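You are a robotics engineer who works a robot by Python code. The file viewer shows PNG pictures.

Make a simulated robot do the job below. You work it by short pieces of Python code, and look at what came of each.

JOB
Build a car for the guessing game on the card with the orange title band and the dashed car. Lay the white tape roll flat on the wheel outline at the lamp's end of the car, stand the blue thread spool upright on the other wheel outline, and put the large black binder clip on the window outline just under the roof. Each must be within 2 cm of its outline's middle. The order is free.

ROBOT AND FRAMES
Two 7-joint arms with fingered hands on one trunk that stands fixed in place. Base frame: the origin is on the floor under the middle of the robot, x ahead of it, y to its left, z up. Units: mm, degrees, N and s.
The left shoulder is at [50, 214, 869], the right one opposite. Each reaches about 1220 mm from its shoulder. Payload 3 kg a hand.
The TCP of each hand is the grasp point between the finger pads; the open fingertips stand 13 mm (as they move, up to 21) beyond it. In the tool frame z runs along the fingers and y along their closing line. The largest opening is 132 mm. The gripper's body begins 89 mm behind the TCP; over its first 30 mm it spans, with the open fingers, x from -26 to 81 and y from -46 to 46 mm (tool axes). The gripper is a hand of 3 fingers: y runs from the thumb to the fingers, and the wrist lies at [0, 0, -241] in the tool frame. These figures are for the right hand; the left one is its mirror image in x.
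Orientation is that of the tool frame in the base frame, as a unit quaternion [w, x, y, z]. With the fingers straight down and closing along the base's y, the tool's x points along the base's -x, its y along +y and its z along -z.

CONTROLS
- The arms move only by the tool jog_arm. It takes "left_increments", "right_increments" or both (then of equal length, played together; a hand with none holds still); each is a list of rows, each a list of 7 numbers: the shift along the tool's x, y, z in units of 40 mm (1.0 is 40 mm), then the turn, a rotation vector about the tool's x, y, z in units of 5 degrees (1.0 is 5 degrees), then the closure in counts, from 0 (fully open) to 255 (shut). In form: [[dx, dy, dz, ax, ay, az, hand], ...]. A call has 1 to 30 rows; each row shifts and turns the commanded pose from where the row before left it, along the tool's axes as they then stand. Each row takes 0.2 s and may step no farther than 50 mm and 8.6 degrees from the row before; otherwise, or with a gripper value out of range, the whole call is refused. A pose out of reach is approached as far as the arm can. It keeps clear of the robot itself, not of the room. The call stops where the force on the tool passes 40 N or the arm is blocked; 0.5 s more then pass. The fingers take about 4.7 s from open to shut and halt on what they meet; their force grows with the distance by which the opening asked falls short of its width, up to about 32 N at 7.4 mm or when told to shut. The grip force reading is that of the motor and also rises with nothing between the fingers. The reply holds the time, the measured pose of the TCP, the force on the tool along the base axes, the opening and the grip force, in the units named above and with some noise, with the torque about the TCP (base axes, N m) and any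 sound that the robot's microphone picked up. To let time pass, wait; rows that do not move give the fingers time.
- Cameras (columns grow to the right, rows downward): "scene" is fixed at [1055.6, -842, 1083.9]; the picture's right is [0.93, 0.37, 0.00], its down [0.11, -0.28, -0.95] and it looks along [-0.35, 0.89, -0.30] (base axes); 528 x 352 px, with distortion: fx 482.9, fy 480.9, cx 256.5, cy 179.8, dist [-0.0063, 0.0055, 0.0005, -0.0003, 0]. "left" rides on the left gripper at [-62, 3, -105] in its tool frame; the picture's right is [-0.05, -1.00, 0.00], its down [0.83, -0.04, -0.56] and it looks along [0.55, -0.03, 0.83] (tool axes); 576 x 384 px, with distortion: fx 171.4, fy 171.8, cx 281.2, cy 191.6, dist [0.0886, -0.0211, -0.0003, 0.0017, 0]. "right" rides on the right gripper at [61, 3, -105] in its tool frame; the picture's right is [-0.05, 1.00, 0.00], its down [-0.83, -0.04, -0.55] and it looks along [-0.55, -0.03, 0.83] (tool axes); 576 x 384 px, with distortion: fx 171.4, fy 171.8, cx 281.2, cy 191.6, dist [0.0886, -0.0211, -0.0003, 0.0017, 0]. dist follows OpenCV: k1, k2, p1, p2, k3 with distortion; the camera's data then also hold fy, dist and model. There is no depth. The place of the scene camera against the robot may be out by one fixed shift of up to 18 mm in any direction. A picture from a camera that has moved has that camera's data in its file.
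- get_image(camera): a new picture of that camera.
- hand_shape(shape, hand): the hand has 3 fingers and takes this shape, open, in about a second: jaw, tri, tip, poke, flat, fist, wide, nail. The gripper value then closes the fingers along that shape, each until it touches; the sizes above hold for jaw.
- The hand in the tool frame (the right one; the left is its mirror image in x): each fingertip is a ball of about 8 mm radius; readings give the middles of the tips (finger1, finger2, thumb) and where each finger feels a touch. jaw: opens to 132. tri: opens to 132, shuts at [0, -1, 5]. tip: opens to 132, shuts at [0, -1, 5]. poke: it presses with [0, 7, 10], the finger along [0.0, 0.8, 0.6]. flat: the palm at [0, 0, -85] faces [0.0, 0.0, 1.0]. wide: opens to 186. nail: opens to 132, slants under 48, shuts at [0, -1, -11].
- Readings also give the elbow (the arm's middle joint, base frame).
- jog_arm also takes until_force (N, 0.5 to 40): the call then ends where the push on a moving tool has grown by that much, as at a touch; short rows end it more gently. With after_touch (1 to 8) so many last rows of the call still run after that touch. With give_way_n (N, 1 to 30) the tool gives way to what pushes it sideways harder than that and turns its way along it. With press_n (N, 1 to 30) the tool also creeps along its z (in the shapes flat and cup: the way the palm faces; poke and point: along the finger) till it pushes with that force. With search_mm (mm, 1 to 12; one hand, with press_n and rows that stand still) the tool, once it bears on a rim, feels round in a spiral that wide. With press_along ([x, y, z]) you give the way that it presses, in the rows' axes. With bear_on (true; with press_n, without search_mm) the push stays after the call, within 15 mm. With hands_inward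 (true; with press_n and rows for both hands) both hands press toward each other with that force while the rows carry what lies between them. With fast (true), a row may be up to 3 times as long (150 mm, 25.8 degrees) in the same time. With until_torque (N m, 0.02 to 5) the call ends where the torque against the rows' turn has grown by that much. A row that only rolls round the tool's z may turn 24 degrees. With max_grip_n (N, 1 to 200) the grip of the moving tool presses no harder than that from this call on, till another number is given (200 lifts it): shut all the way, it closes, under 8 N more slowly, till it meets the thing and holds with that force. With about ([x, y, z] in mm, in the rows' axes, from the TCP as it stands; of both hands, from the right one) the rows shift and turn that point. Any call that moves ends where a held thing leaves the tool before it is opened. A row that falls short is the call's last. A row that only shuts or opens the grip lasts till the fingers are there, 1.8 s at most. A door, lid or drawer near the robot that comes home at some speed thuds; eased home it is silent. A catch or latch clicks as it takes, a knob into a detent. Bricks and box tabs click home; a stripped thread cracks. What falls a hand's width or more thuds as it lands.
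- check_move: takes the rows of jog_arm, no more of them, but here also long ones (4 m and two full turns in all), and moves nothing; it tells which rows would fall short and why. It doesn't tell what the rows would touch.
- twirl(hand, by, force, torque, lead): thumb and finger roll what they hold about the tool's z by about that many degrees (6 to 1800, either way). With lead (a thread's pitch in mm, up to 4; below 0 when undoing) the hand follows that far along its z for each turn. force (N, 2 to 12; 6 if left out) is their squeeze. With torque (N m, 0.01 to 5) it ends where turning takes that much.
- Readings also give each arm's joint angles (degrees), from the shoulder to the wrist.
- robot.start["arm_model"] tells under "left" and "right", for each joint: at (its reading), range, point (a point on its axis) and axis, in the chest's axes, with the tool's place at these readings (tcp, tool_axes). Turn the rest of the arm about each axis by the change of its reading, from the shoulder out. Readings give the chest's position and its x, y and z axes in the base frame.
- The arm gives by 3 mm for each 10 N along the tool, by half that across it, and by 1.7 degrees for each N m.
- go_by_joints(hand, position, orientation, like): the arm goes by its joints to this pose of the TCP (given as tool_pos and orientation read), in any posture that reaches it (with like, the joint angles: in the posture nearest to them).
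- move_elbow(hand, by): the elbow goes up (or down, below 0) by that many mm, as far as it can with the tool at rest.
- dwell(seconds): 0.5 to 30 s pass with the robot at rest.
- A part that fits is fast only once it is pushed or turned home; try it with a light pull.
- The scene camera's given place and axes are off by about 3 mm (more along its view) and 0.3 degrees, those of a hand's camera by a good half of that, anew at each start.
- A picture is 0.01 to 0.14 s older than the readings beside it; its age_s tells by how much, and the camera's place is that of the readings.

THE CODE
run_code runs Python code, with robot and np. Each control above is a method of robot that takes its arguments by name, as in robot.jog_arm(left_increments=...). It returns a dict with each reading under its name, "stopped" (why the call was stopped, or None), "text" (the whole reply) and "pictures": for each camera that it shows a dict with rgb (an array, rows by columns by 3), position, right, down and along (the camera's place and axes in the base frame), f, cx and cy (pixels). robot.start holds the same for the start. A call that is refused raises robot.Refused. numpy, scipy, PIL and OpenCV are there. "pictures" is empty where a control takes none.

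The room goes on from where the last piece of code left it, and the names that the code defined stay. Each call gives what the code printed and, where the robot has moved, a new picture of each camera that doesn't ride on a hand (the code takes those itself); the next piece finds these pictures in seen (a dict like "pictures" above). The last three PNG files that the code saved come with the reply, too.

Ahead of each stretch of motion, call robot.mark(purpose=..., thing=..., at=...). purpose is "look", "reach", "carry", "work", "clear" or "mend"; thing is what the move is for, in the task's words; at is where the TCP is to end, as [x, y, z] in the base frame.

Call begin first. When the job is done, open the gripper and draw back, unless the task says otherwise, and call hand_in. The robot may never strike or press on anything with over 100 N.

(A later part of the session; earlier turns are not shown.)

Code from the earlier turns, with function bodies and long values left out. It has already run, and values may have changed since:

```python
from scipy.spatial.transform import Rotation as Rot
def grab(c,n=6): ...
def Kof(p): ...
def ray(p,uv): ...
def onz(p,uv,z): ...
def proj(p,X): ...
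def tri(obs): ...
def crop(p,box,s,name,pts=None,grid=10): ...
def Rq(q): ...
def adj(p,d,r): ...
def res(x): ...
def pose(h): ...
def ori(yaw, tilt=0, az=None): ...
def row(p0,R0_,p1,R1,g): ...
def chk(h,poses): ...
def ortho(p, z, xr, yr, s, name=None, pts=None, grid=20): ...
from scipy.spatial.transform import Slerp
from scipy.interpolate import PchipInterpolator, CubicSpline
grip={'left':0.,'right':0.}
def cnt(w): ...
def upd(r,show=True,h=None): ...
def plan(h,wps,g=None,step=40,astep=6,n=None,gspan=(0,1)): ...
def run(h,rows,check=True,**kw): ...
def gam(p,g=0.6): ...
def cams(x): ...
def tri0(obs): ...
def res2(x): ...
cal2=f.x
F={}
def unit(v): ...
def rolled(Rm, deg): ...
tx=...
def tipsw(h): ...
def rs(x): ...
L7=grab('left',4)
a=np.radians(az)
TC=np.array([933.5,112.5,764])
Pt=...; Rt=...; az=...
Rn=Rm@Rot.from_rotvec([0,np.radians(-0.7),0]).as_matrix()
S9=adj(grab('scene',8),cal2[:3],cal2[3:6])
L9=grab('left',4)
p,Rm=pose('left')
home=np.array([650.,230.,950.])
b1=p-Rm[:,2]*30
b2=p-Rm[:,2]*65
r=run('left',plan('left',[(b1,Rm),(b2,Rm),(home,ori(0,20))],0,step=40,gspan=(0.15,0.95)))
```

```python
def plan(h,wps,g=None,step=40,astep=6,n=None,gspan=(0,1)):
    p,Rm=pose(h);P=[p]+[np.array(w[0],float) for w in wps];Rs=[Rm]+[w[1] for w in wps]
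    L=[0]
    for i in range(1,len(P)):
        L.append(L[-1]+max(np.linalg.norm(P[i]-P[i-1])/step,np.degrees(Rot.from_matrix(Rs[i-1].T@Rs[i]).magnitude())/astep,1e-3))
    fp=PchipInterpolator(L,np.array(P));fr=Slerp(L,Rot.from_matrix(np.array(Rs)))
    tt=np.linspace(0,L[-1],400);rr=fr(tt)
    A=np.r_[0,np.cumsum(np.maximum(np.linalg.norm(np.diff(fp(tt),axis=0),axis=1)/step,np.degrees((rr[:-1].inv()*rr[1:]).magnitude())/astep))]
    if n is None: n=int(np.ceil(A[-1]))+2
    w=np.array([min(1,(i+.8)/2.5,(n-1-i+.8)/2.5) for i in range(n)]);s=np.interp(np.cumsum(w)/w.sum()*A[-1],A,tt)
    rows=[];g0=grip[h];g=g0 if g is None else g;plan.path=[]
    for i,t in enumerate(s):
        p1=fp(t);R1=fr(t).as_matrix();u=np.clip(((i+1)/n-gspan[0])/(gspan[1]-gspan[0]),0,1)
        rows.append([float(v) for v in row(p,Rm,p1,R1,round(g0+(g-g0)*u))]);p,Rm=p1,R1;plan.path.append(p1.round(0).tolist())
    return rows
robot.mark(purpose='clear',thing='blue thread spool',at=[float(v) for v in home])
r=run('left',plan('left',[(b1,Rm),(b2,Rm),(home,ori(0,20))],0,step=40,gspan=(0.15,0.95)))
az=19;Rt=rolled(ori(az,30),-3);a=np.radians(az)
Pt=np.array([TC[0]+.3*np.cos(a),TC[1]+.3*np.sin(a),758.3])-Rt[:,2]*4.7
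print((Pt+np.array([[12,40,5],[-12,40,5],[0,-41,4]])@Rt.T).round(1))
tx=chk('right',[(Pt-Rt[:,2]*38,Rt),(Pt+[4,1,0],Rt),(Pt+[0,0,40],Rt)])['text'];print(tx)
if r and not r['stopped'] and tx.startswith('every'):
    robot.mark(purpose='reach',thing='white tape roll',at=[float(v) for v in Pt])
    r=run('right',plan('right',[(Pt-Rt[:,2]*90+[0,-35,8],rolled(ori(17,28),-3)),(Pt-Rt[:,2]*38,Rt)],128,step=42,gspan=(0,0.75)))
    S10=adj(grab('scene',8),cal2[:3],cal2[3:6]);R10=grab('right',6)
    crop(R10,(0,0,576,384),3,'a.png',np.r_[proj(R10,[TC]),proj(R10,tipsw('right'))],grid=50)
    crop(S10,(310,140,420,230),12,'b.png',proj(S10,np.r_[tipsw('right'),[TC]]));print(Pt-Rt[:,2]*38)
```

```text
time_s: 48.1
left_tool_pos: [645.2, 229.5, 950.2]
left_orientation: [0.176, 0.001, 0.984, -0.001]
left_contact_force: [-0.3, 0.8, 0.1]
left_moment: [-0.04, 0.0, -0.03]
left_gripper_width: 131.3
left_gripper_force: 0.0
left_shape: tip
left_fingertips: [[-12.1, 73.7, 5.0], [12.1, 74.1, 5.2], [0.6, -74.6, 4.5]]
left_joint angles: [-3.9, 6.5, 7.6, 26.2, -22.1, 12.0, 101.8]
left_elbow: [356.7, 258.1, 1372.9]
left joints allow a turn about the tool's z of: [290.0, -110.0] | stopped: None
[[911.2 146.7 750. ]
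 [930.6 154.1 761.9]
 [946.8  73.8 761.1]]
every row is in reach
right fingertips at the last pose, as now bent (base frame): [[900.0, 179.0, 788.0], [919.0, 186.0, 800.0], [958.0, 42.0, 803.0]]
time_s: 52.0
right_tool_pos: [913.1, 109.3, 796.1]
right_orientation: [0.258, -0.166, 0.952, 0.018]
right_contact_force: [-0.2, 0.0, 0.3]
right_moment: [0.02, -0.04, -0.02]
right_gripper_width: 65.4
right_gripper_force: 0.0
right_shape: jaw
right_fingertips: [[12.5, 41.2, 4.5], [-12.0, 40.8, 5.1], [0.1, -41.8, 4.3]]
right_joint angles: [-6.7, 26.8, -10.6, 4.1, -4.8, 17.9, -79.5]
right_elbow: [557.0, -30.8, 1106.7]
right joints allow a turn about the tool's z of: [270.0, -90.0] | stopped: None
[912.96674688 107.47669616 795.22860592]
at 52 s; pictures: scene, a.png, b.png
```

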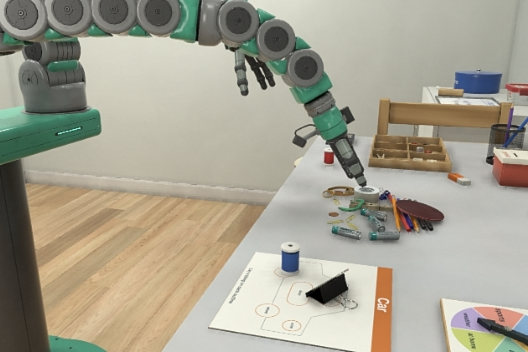

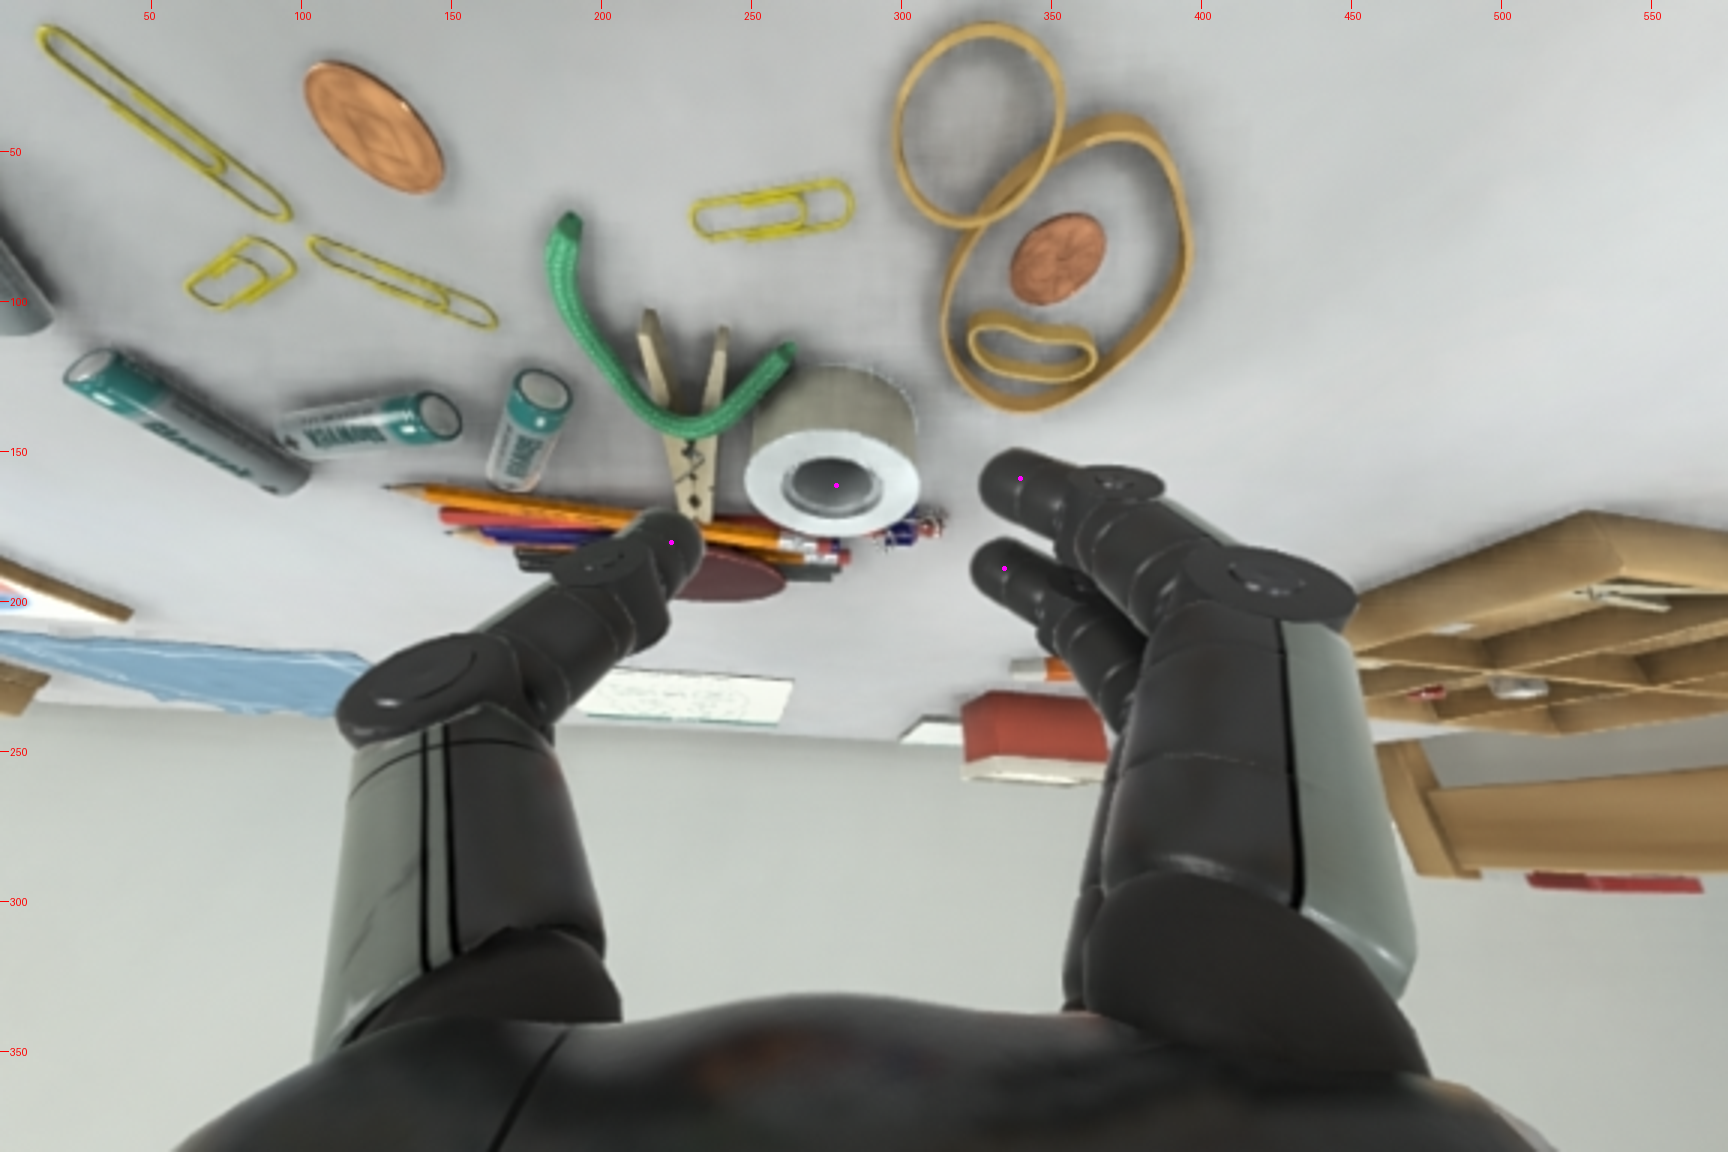

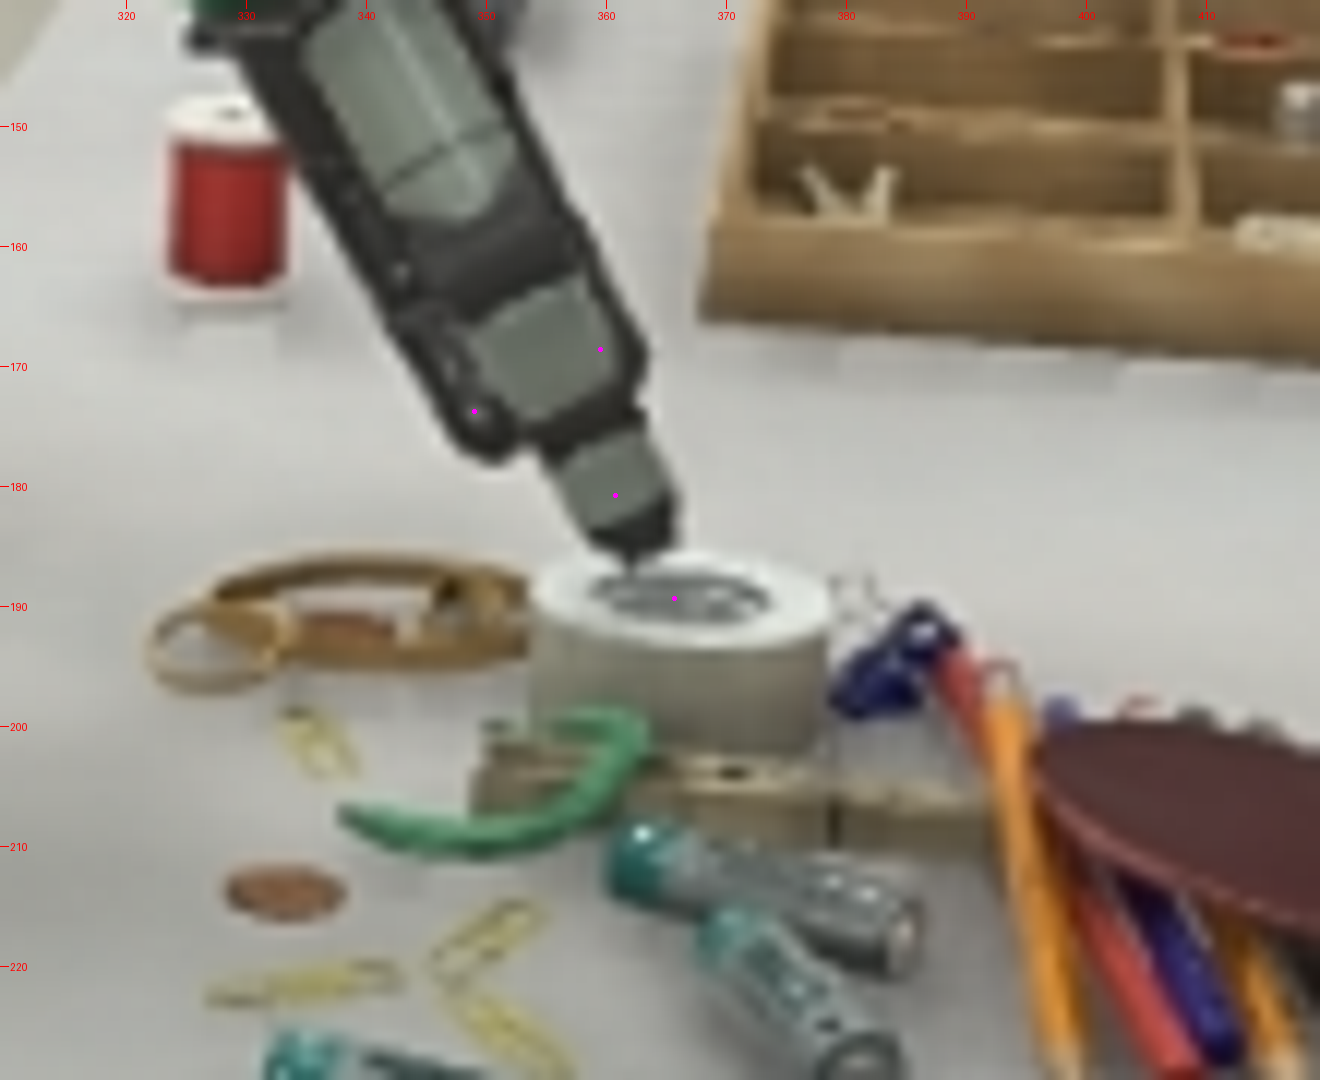

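```python
Xt,e=tri([(S10,(366.1,189.3)),(R10,(277.2,162))]);print(Xt,e)
Pt=np.array([Xt[0],Xt[1],758.0])-Rt[:,2]*4.7;print(Pt)
r=run('right',plan('right',[(Pt,Rt)],n=8),until_force=2.5)
S10=adj(grab('scene',8),cal2[:3],cal2[3:6]);R10=grab('right',6)
crop(R10,(190,110,370,230),8,'a.png',np.r_[proj(R10,[Xt]),proj(R10,tipsw('right'))])
crop(S10,(310,140,420,230),12,'b.png',proj(S10,np.r_[tipsw('right'),[Xt]]));print(tipsw('right'))
```

```text
[934.3 111.8 764.4] [array([-0.,  0.]), array([0. , 0.1])]
[932.0086775  111.23633304 762.06474117]
time_s: 54.4
right_tool_pos: [932.7, 109.3, 761.5]
right_orientation: [0.26, -0.166, 0.951, 0.017]
right_contact_force: [0.1, -0.8, 2.0]
right_moment: [0.08, 0.02, -0.01]
right_gripper_width: 65.5
right_gripper_force: 0.1
right_shape: jaw
right_fingertips: [[12.5, 41.2, 4.5], [-12.0, 40.8, 5.1], [0.1, -41.8, 4.3]]
right_touch: [[15.8, 42.0, 13.4], -, -]
right_joint angles: [-7.6, 29.9, -9.5, 0.7, -7.3, 19.4, -80.8]
right_elbow: [569.4, -33.0, 1054.7]
right joints allow a turn about the tool's z of: [260.0, -90.0] | stopped: None
[[911.40512119 144.90250299 749.13351636]
 [931.66497861 152.11599786 760.89249884]
 [948.29072397  70.3077974  759.99087359]]
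at 54 s; pictures: scene, a.png, b.png
```

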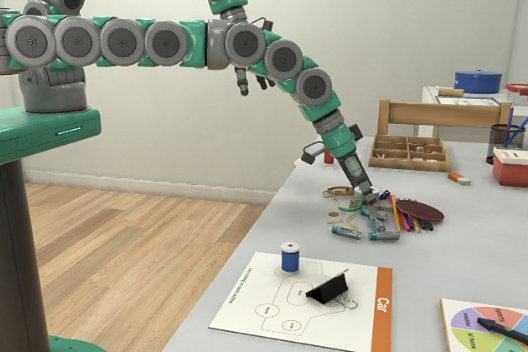

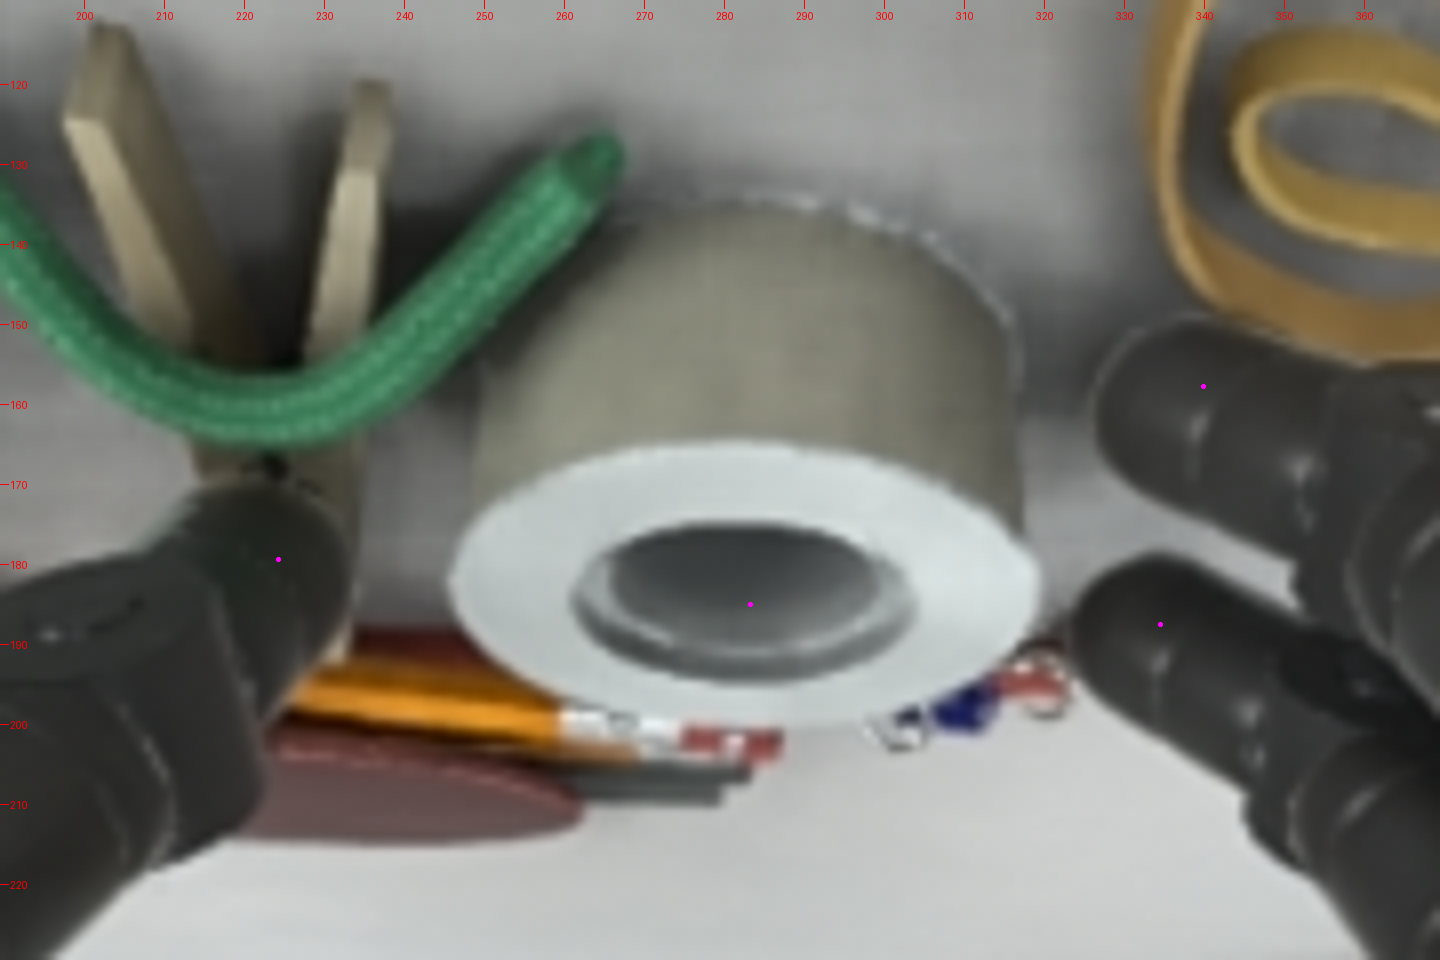

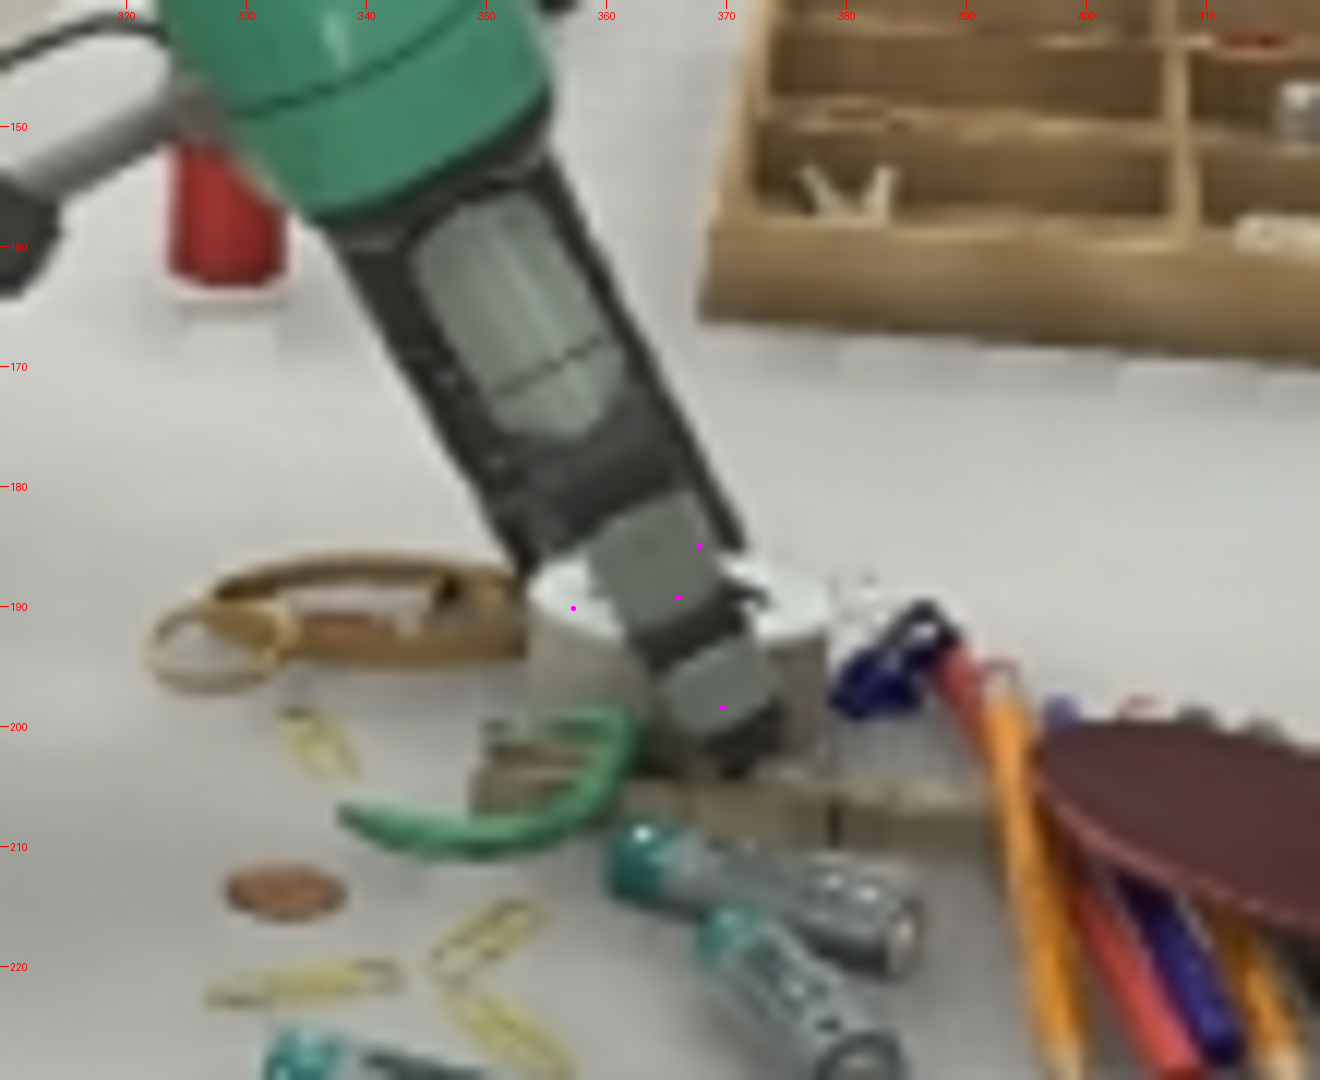

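```python
p,Rm=pose('right');d=(Rm.T@np.array([0,0,1.0])+[0,1.2,0])/40
r=run('right',[[*map(float,d),0,0,0,128]]+[[0,0,0,0,0,0,g] for g in (138,148,185,185,185)],max_grip_n=7)
S10=adj(grab('scene',8),cal2[:3],cal2[3:6]);R10=grab('right',6)
crop(R10,(190,110,370,230),8,'a.png',np.r_[proj(R10,[Xt]),proj(R10,tipsw('right'))])
crop(S10,(310,140,420,230),12,'b.png',proj(S10,np.r_[tipsw('right'),[Xt]]));print(tipsw('right'))
```

```text
time_s: 56.5
right_tool_pos: [931.4, 110.7, 761.2]
right_orientation: [0.26, -0.166, 0.951, 0.018]
right_contact_force: [-0.1, -0.1, -0.1]
right_mean force: [-0.12, 0.07, 0.71]
right_moment: [0.01, -0.02, -0.02]
right_gripper_width: 46.2
right_gripper_force: 6.7
right_shape: jaw
right_fingertips: [[11.9, 32.1, 5.2], [-12.2, 30.7, 5.1], [0.1, -31.2, 3.9]]
right_touch: [[10.3, 26.5, 5.6], [-10.8, 25.1, 5.5], [-0.8, -24.2, 3.4]]
right_joint angles: [-7.7, 29.9, -9.5, 0.7, -7.5, 19.5, -80.7]
right_elbow: [568.3, -31.3, 1051.8]
right joints allow a turn about the tool's z of: [260.0, -90.0] | stopped: None
[[913.86901831 137.99059608 749.07778706]
 [933.788276   144.04105629 761.30051606]
 [943.36865937  81.67950256 759.4050289 ]]
at 57 s; pictures: scene, a.png, b.png
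```

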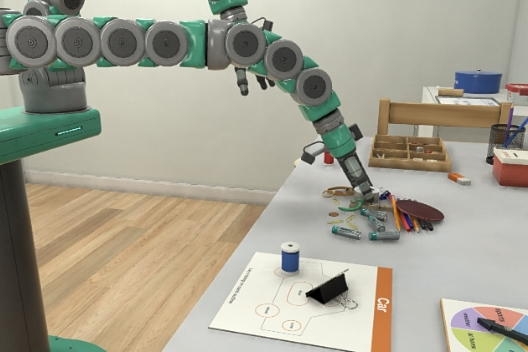

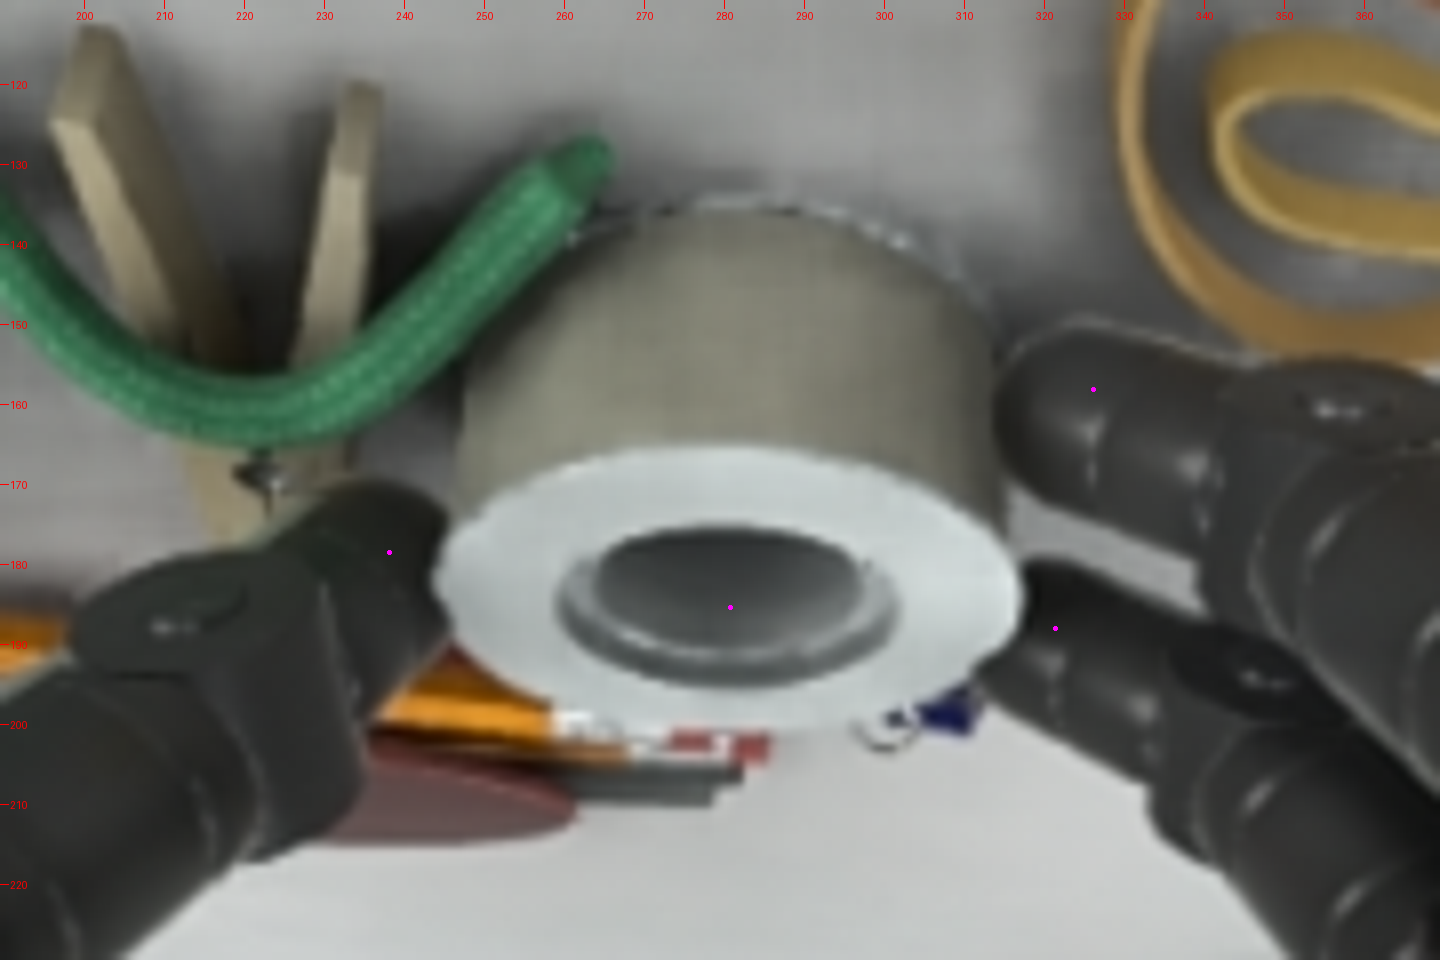

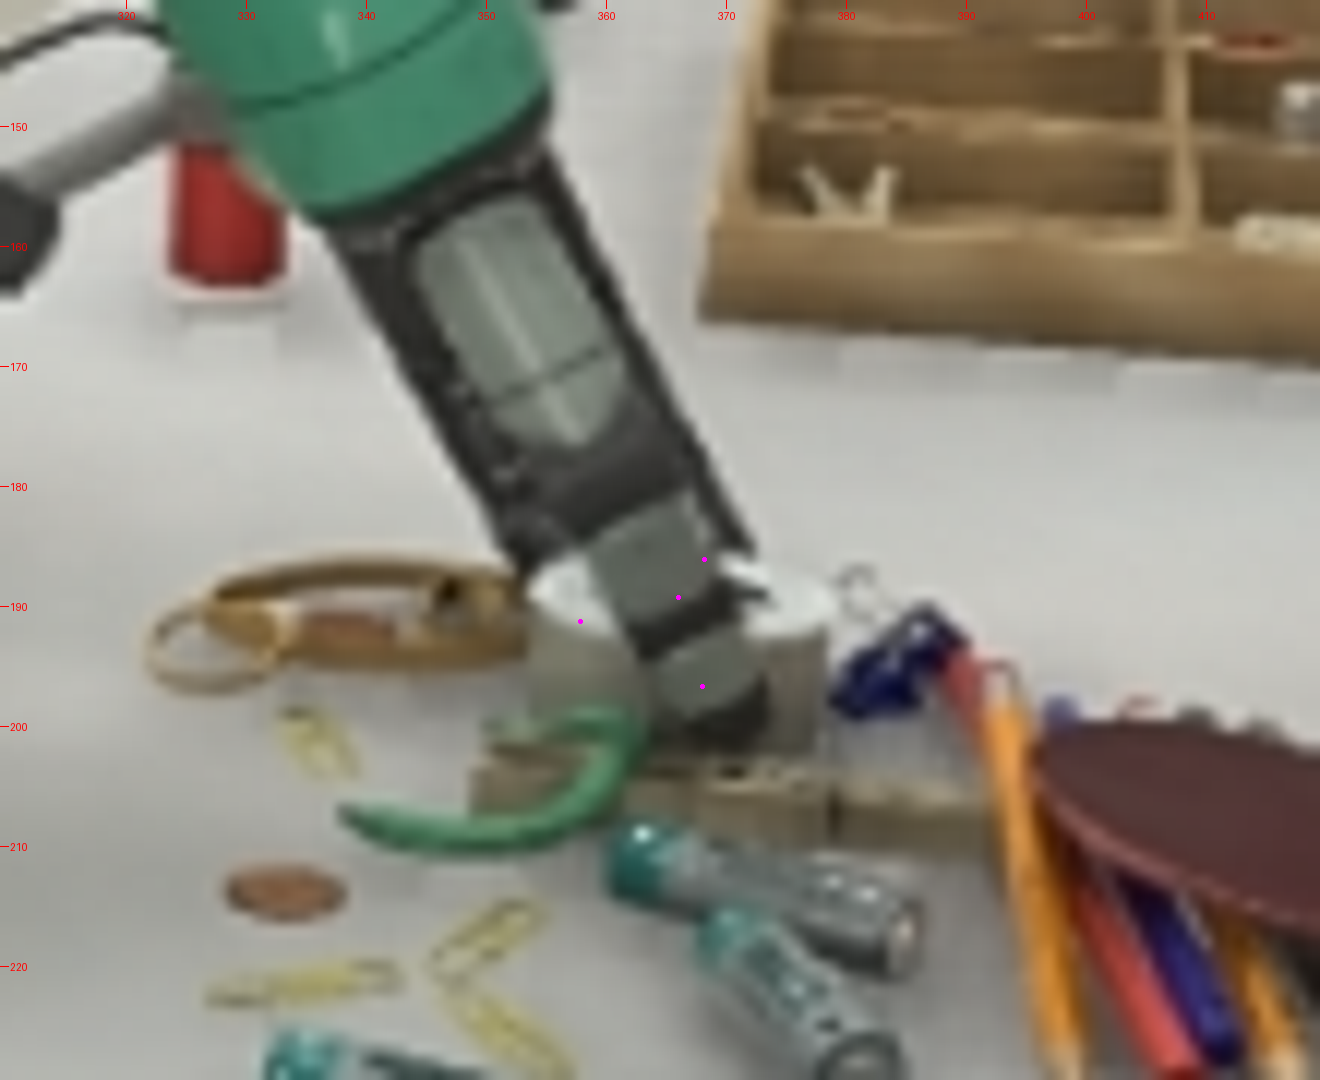

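```python
p,Rm=pose('right');Rpick=Rm.copy();ppick=p.copy();tapeT=Rm.T@(Xt-p)
robot.mark(purpose='carry',thing='white tape roll',at=[881.5,-344.,763.5])
r=run('right',plan('right',[(p+[1.2,2,3],Rm),(p+[1,2.5,42],Rm)],n=7))
S11=adj(grab('scene',8),cal2[:3],cal2[3:6]);R11=grab('right',6)
crop(R11,(130,30,430,230),5,'a.png')
crop(S11,(310,140,450,245),10,'b.png')
```

```text
time_s: 58.2
right_tool_pos: [930.9, 113.5, 802.6]
right_orientation: [0.26, -0.166, 0.951, 0.018]
right_contact_force: [0.1, 0.1, 0.4]
right_moment: [0.0, -0.02, 0.07]
right_gripper_width: 46.2
right_gripper_force: 7.0
right_shape: jaw
right_fingertips: [[11.9, 32.1, 5.2], [-12.2, 30.7, 5.1], [0.1, -31.2, 3.9]]
right_touch: [[9.6, 26.4, 6.1], [-10.3, 25.2, 5.6], [-0.5, -24.2, 4.3]]
right_joint angles: [-7.7, 29.2, -9.6, -0.1, -6.6, 21.1, -81.2]
right_elbow: [568.5, -30.1, 1080.0]
right joints allow a turn about the tool's z of: [260.0, -90.0] | stopped: None
at 58 s; pictures: scene, a.png, b.png
```

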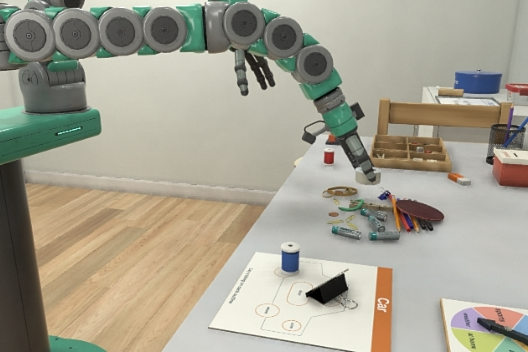

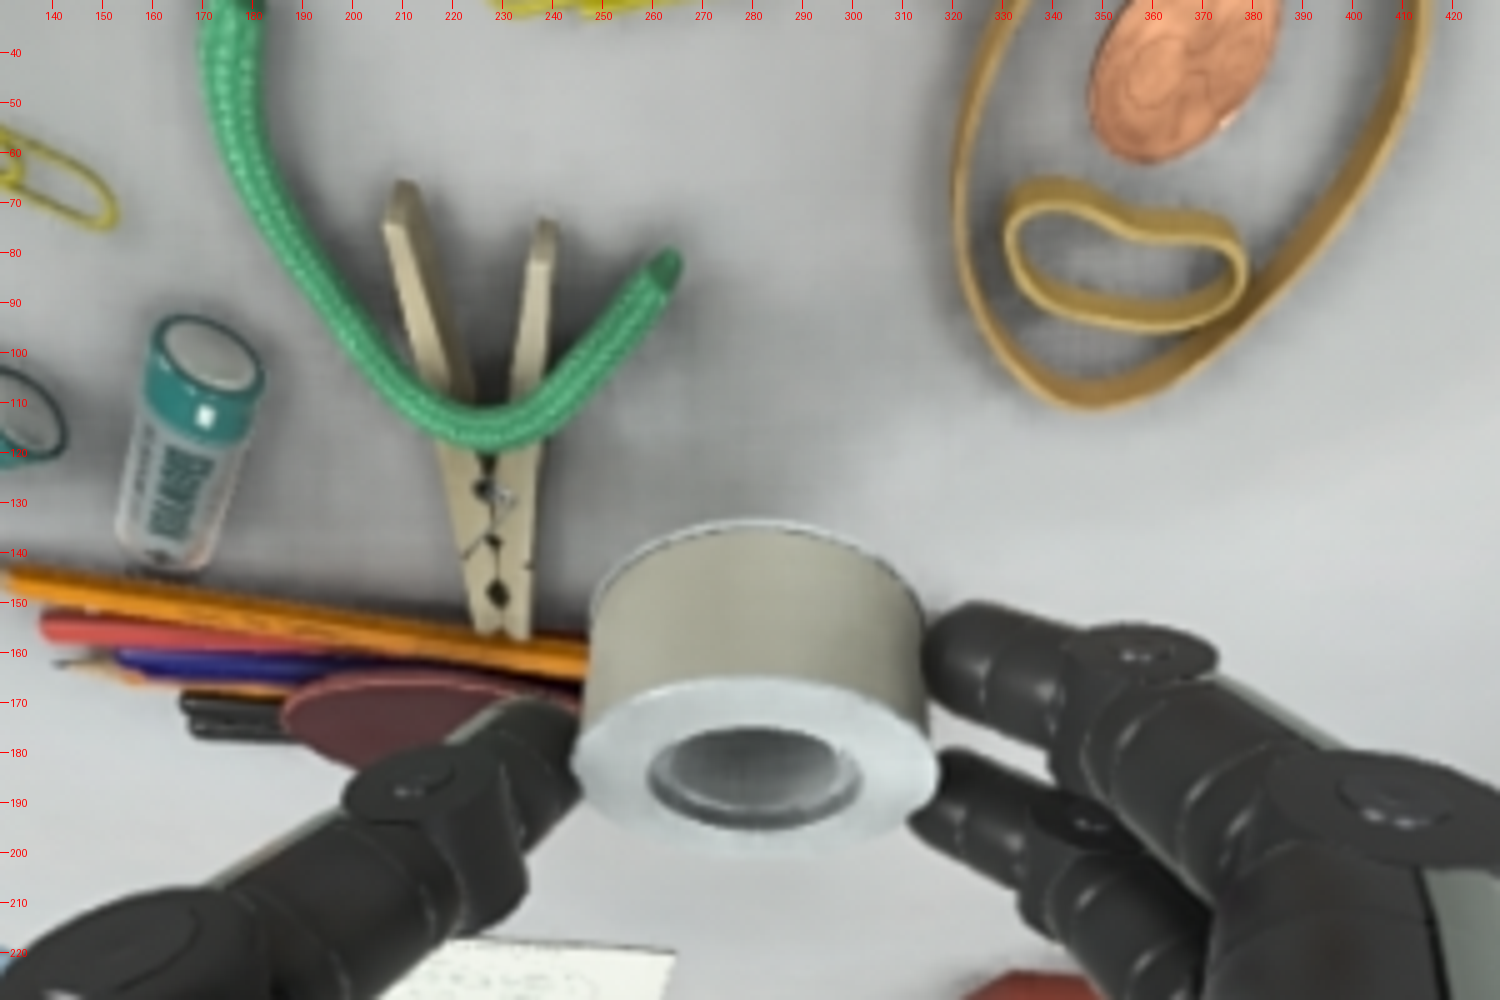

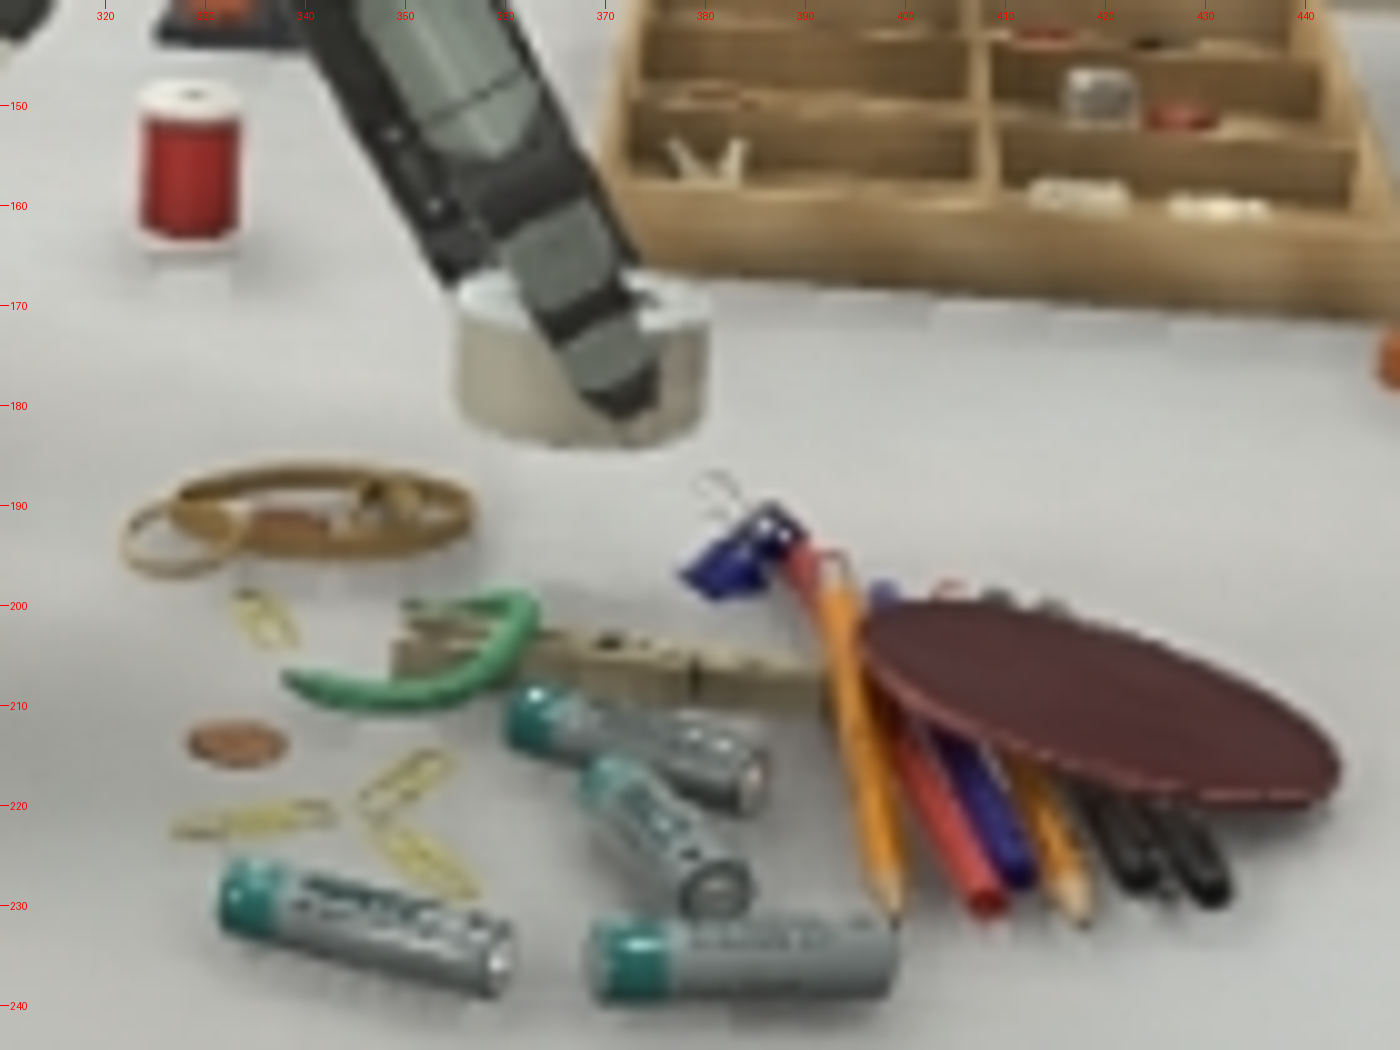

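```python
p,Rm=pose('right');Z=lambda d:Rot.from_euler('z',d,degrees=True).as_matrix()
Rw=Z(-17)@Rpick
Pw=np.array([884.3,-344.3,766.6])-Rw@tapeT;print(Pw)
robot.mark(purpose='carry',thing='white tape roll',at=[float(v) for v in Pw])
rows=plan('right',[((908,-90,850),Z(-8)@Rpick),((884,-300,850),Z(-16)@Rpick),(Pw+[0,3,55],Rw),(Pw+[0,0,18],Rw)],step=34)
print(plan.path)
r=run('right',rows)
S12=adj(grab('scene',8),cal2[:3],cal2[3:6]);R12=grab('right',6)
p,Rm=pose('right');hz=(p+Rm@tapeT)[2]-741;print(p+Rm@tapeT)
Wp=[F['wheelL']+[0,0,z] for z in (0,hz)]
crop(R12,(130,60,480,260),4,'a.png',proj(R12,Wp))
crop(S12,(200,220,370,345),9,'b.png',proj(S12,Wp))
```

```text
[ 881.20510733 -344.50405729  763.4       ]
[[930.0, 104.0, 806.0], [927.0, 82.0, 814.0], [924.0, 52.0, 824.0], [921.0, 22.0, 833.0], [917.0, -9.0, 840.0], [914.0, -41.0, 846.0], [910.0, -72.0, 849.0], [906.0, -104.0, 850.0], [903.0, -136.0, 850.0], [899.0, -168.0, 850.0], [895.0, -199.0, 850.0], [891.0, -231.0, 850.0], [887.0, -263.0, 850.0], [884.0, -295.0, 850.0], [882.0, -324.0, 840.0], [881.0, -342.0, 815.0], [881.0, -344.0, 792.0], [881.0, -345.0, 781.0]]
time_s: 62.2
right_tool_pos: [883.9, -343.5, 781.8]
right_orientation: [0.261, -0.026, 0.965, -0.023]
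right_contact_force: [-0.2, -0.1, 0.0]
right_moment: [0.02, 0.02, 0.01]
right_gripper_width: 45.8
right_gripper_force: 6.9
right_shape: jaw
right_fingertips: [[11.9, 32.1, 5.2], [-12.2, 30.7, 5.1], [0.1, -31.2, 3.9]]
right_touch: [[9.7, 26.0, 6.3], [-9.5, 24.8, 5.3], [-1.4, -24.5, 4.3]]
right_joint angles: [7.5, 20.8, 2.1, 15.2, 4.9, 9.0, -108.7]
right_elbow: [542.2, -302.0, 1175.9]
right joints allow a turn about the tool's z of: [280.0, -60.0] | stopped: None
[ 886.98656032 -343.26686087  785.00605544]
at 62 s; pictures: scene, a.png, b.png
```

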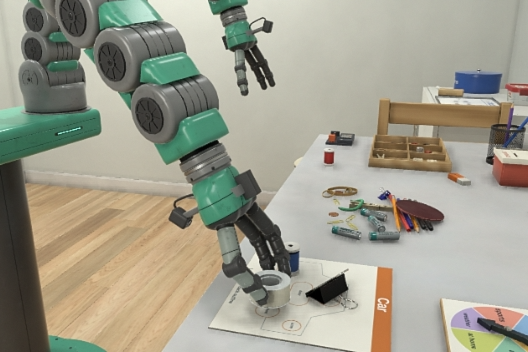

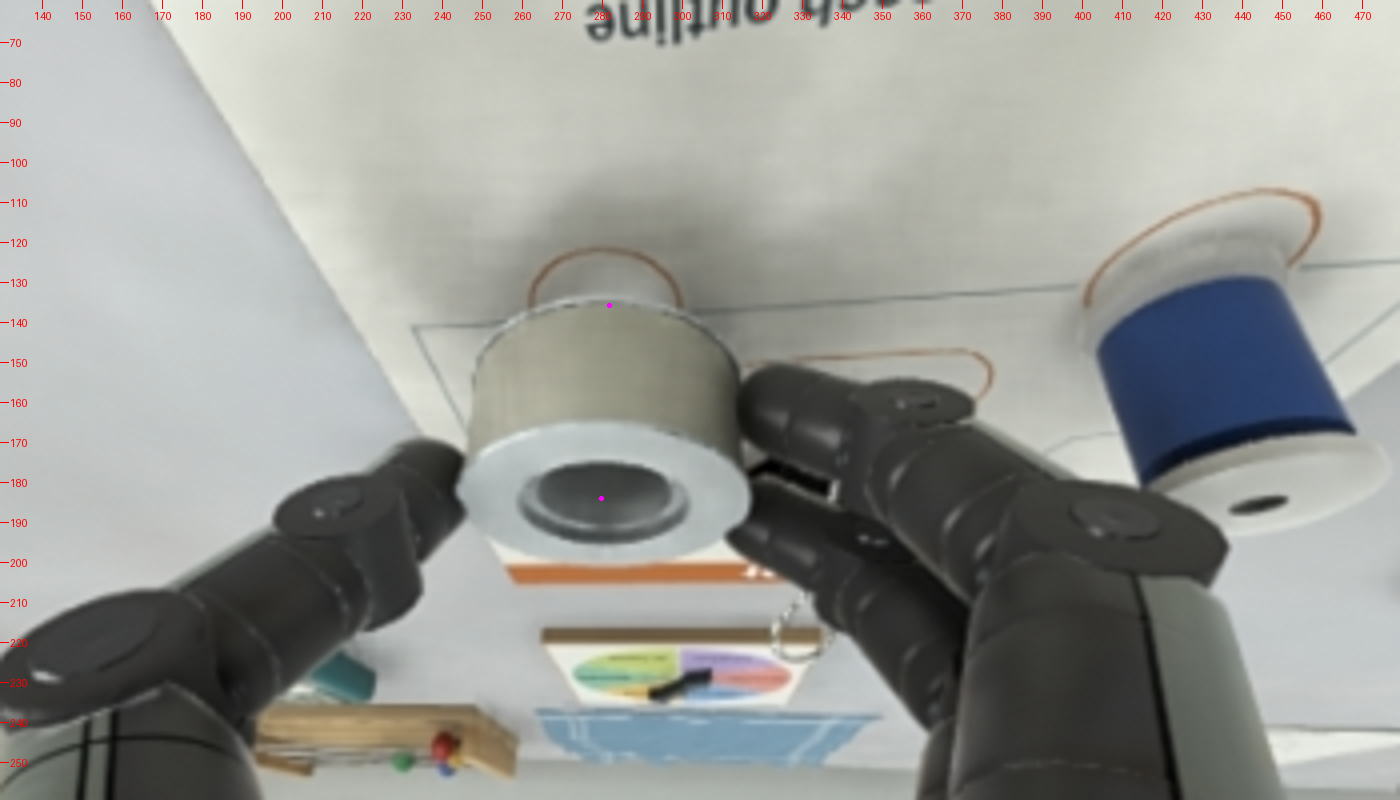

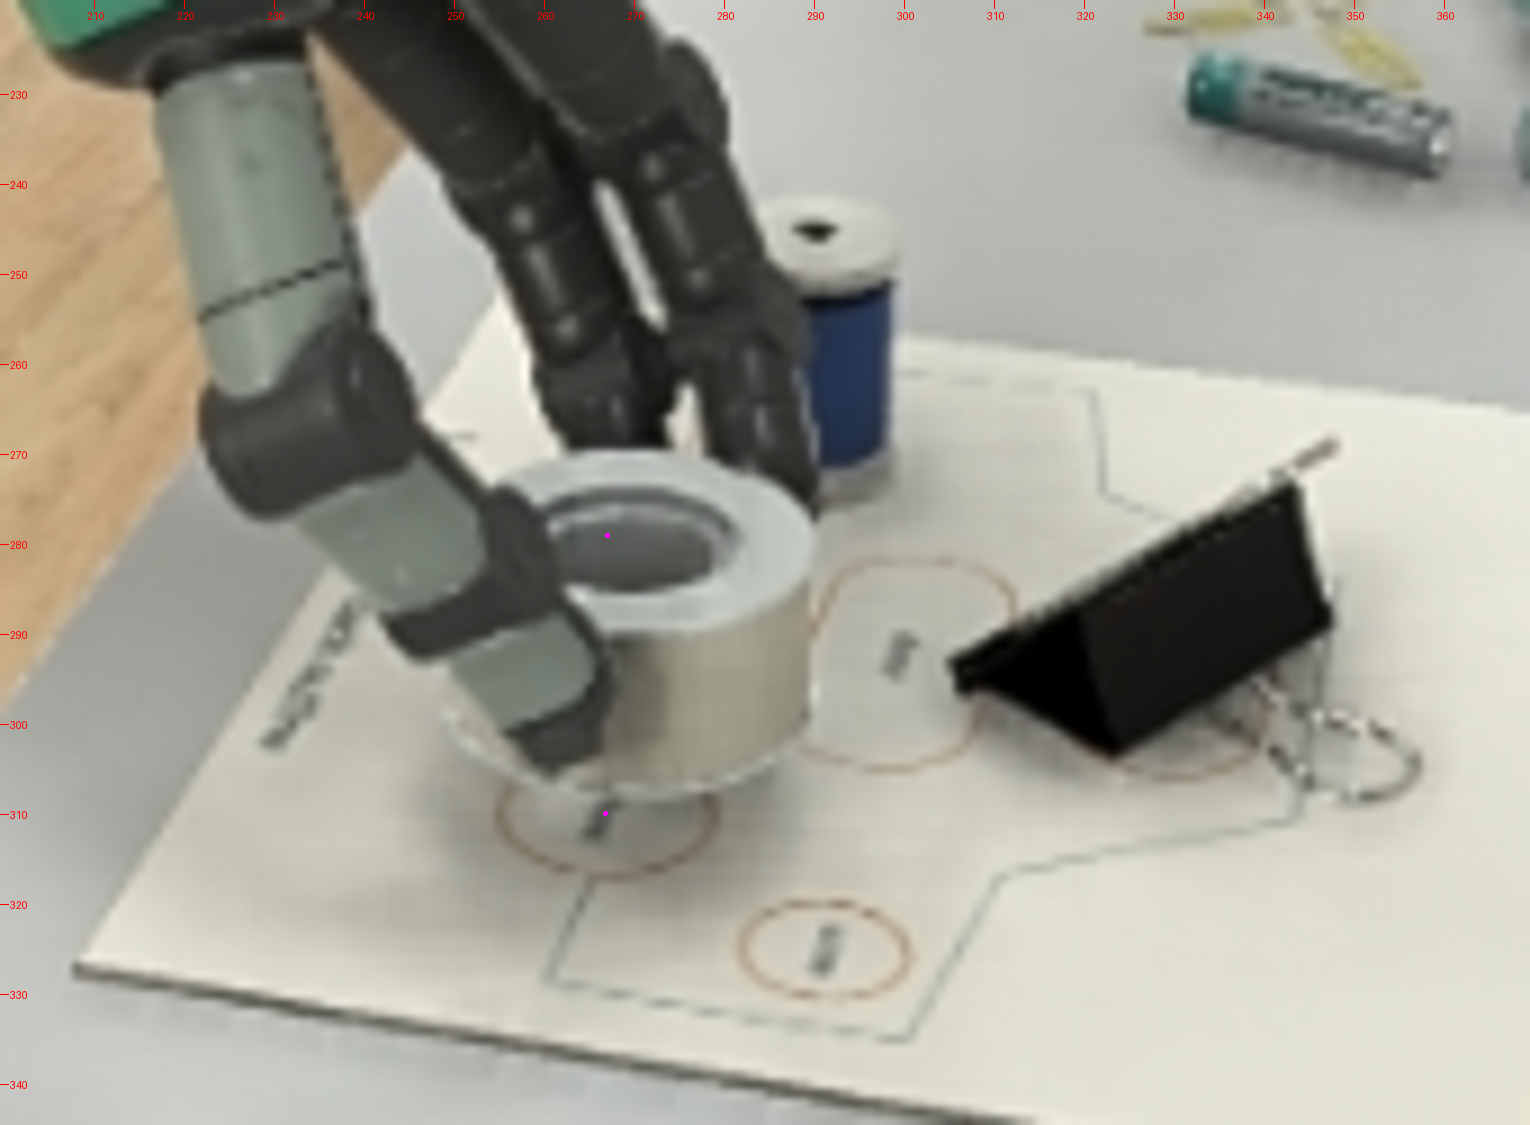

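```python
p,Rm=pose('right')
r=run('right',plan('right',[(p+[-1.5,-1,-21],Rm)],n=10),until_force=1.8)
S12=adj(grab('scene',8),cal2[:3],cal2[3:6]);R12=grab('right',6)
Wp=[F['wheelL']+[0,0,z] for z in (0,25.5)]
crop(R12,(130,60,480,260),4,'a.png',proj(R12,Wp))
crop(S12,(200,220,370,345),9,'b.png',proj(S12,Wp))
```

```text
time_s: 64.7
right_tool_pos: [881.0, -345.5, 764.6]
right_orientation: [0.259, -0.026, 0.965, -0.018]
right_contact_force: [-0.1, -0.4, 1.3]
right_moment: [0.02, 0.0, -0.02]
right_gripper_width: 46.2
right_gripper_force: 7.1
right_shape: jaw
right_fingertips: [[11.9, 32.1, 5.2], [-11.7, 30.2, 4.8], [0.1, -31.2, 3.9]]
right_touch: [[10.2, 26.8, 6.9], [-10.0, 25.4, 4.3], [-1.4, -25.2, 4.1]]
right_joint angles: [7.0, 21.2, 2.9, 15.2, 5.9, 8.5, -110.5]
right_elbow: [545.9, -307.3, 1163.0]
right joints allow a turn about the tool's z of: [280.0, -60.0]
stopped in row 10 (right hand): the force on the tool changed by as much as was asked; the commanded pose now lies on the row's line, as far along as the tool got | stopped: stopped in row 10 (right hand): the force on the tool changed by as much as was asked; the commanded pose now lies on the row's line, as far along as the tool got
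at 65 s; pictures: scene, a.png, b.png
```

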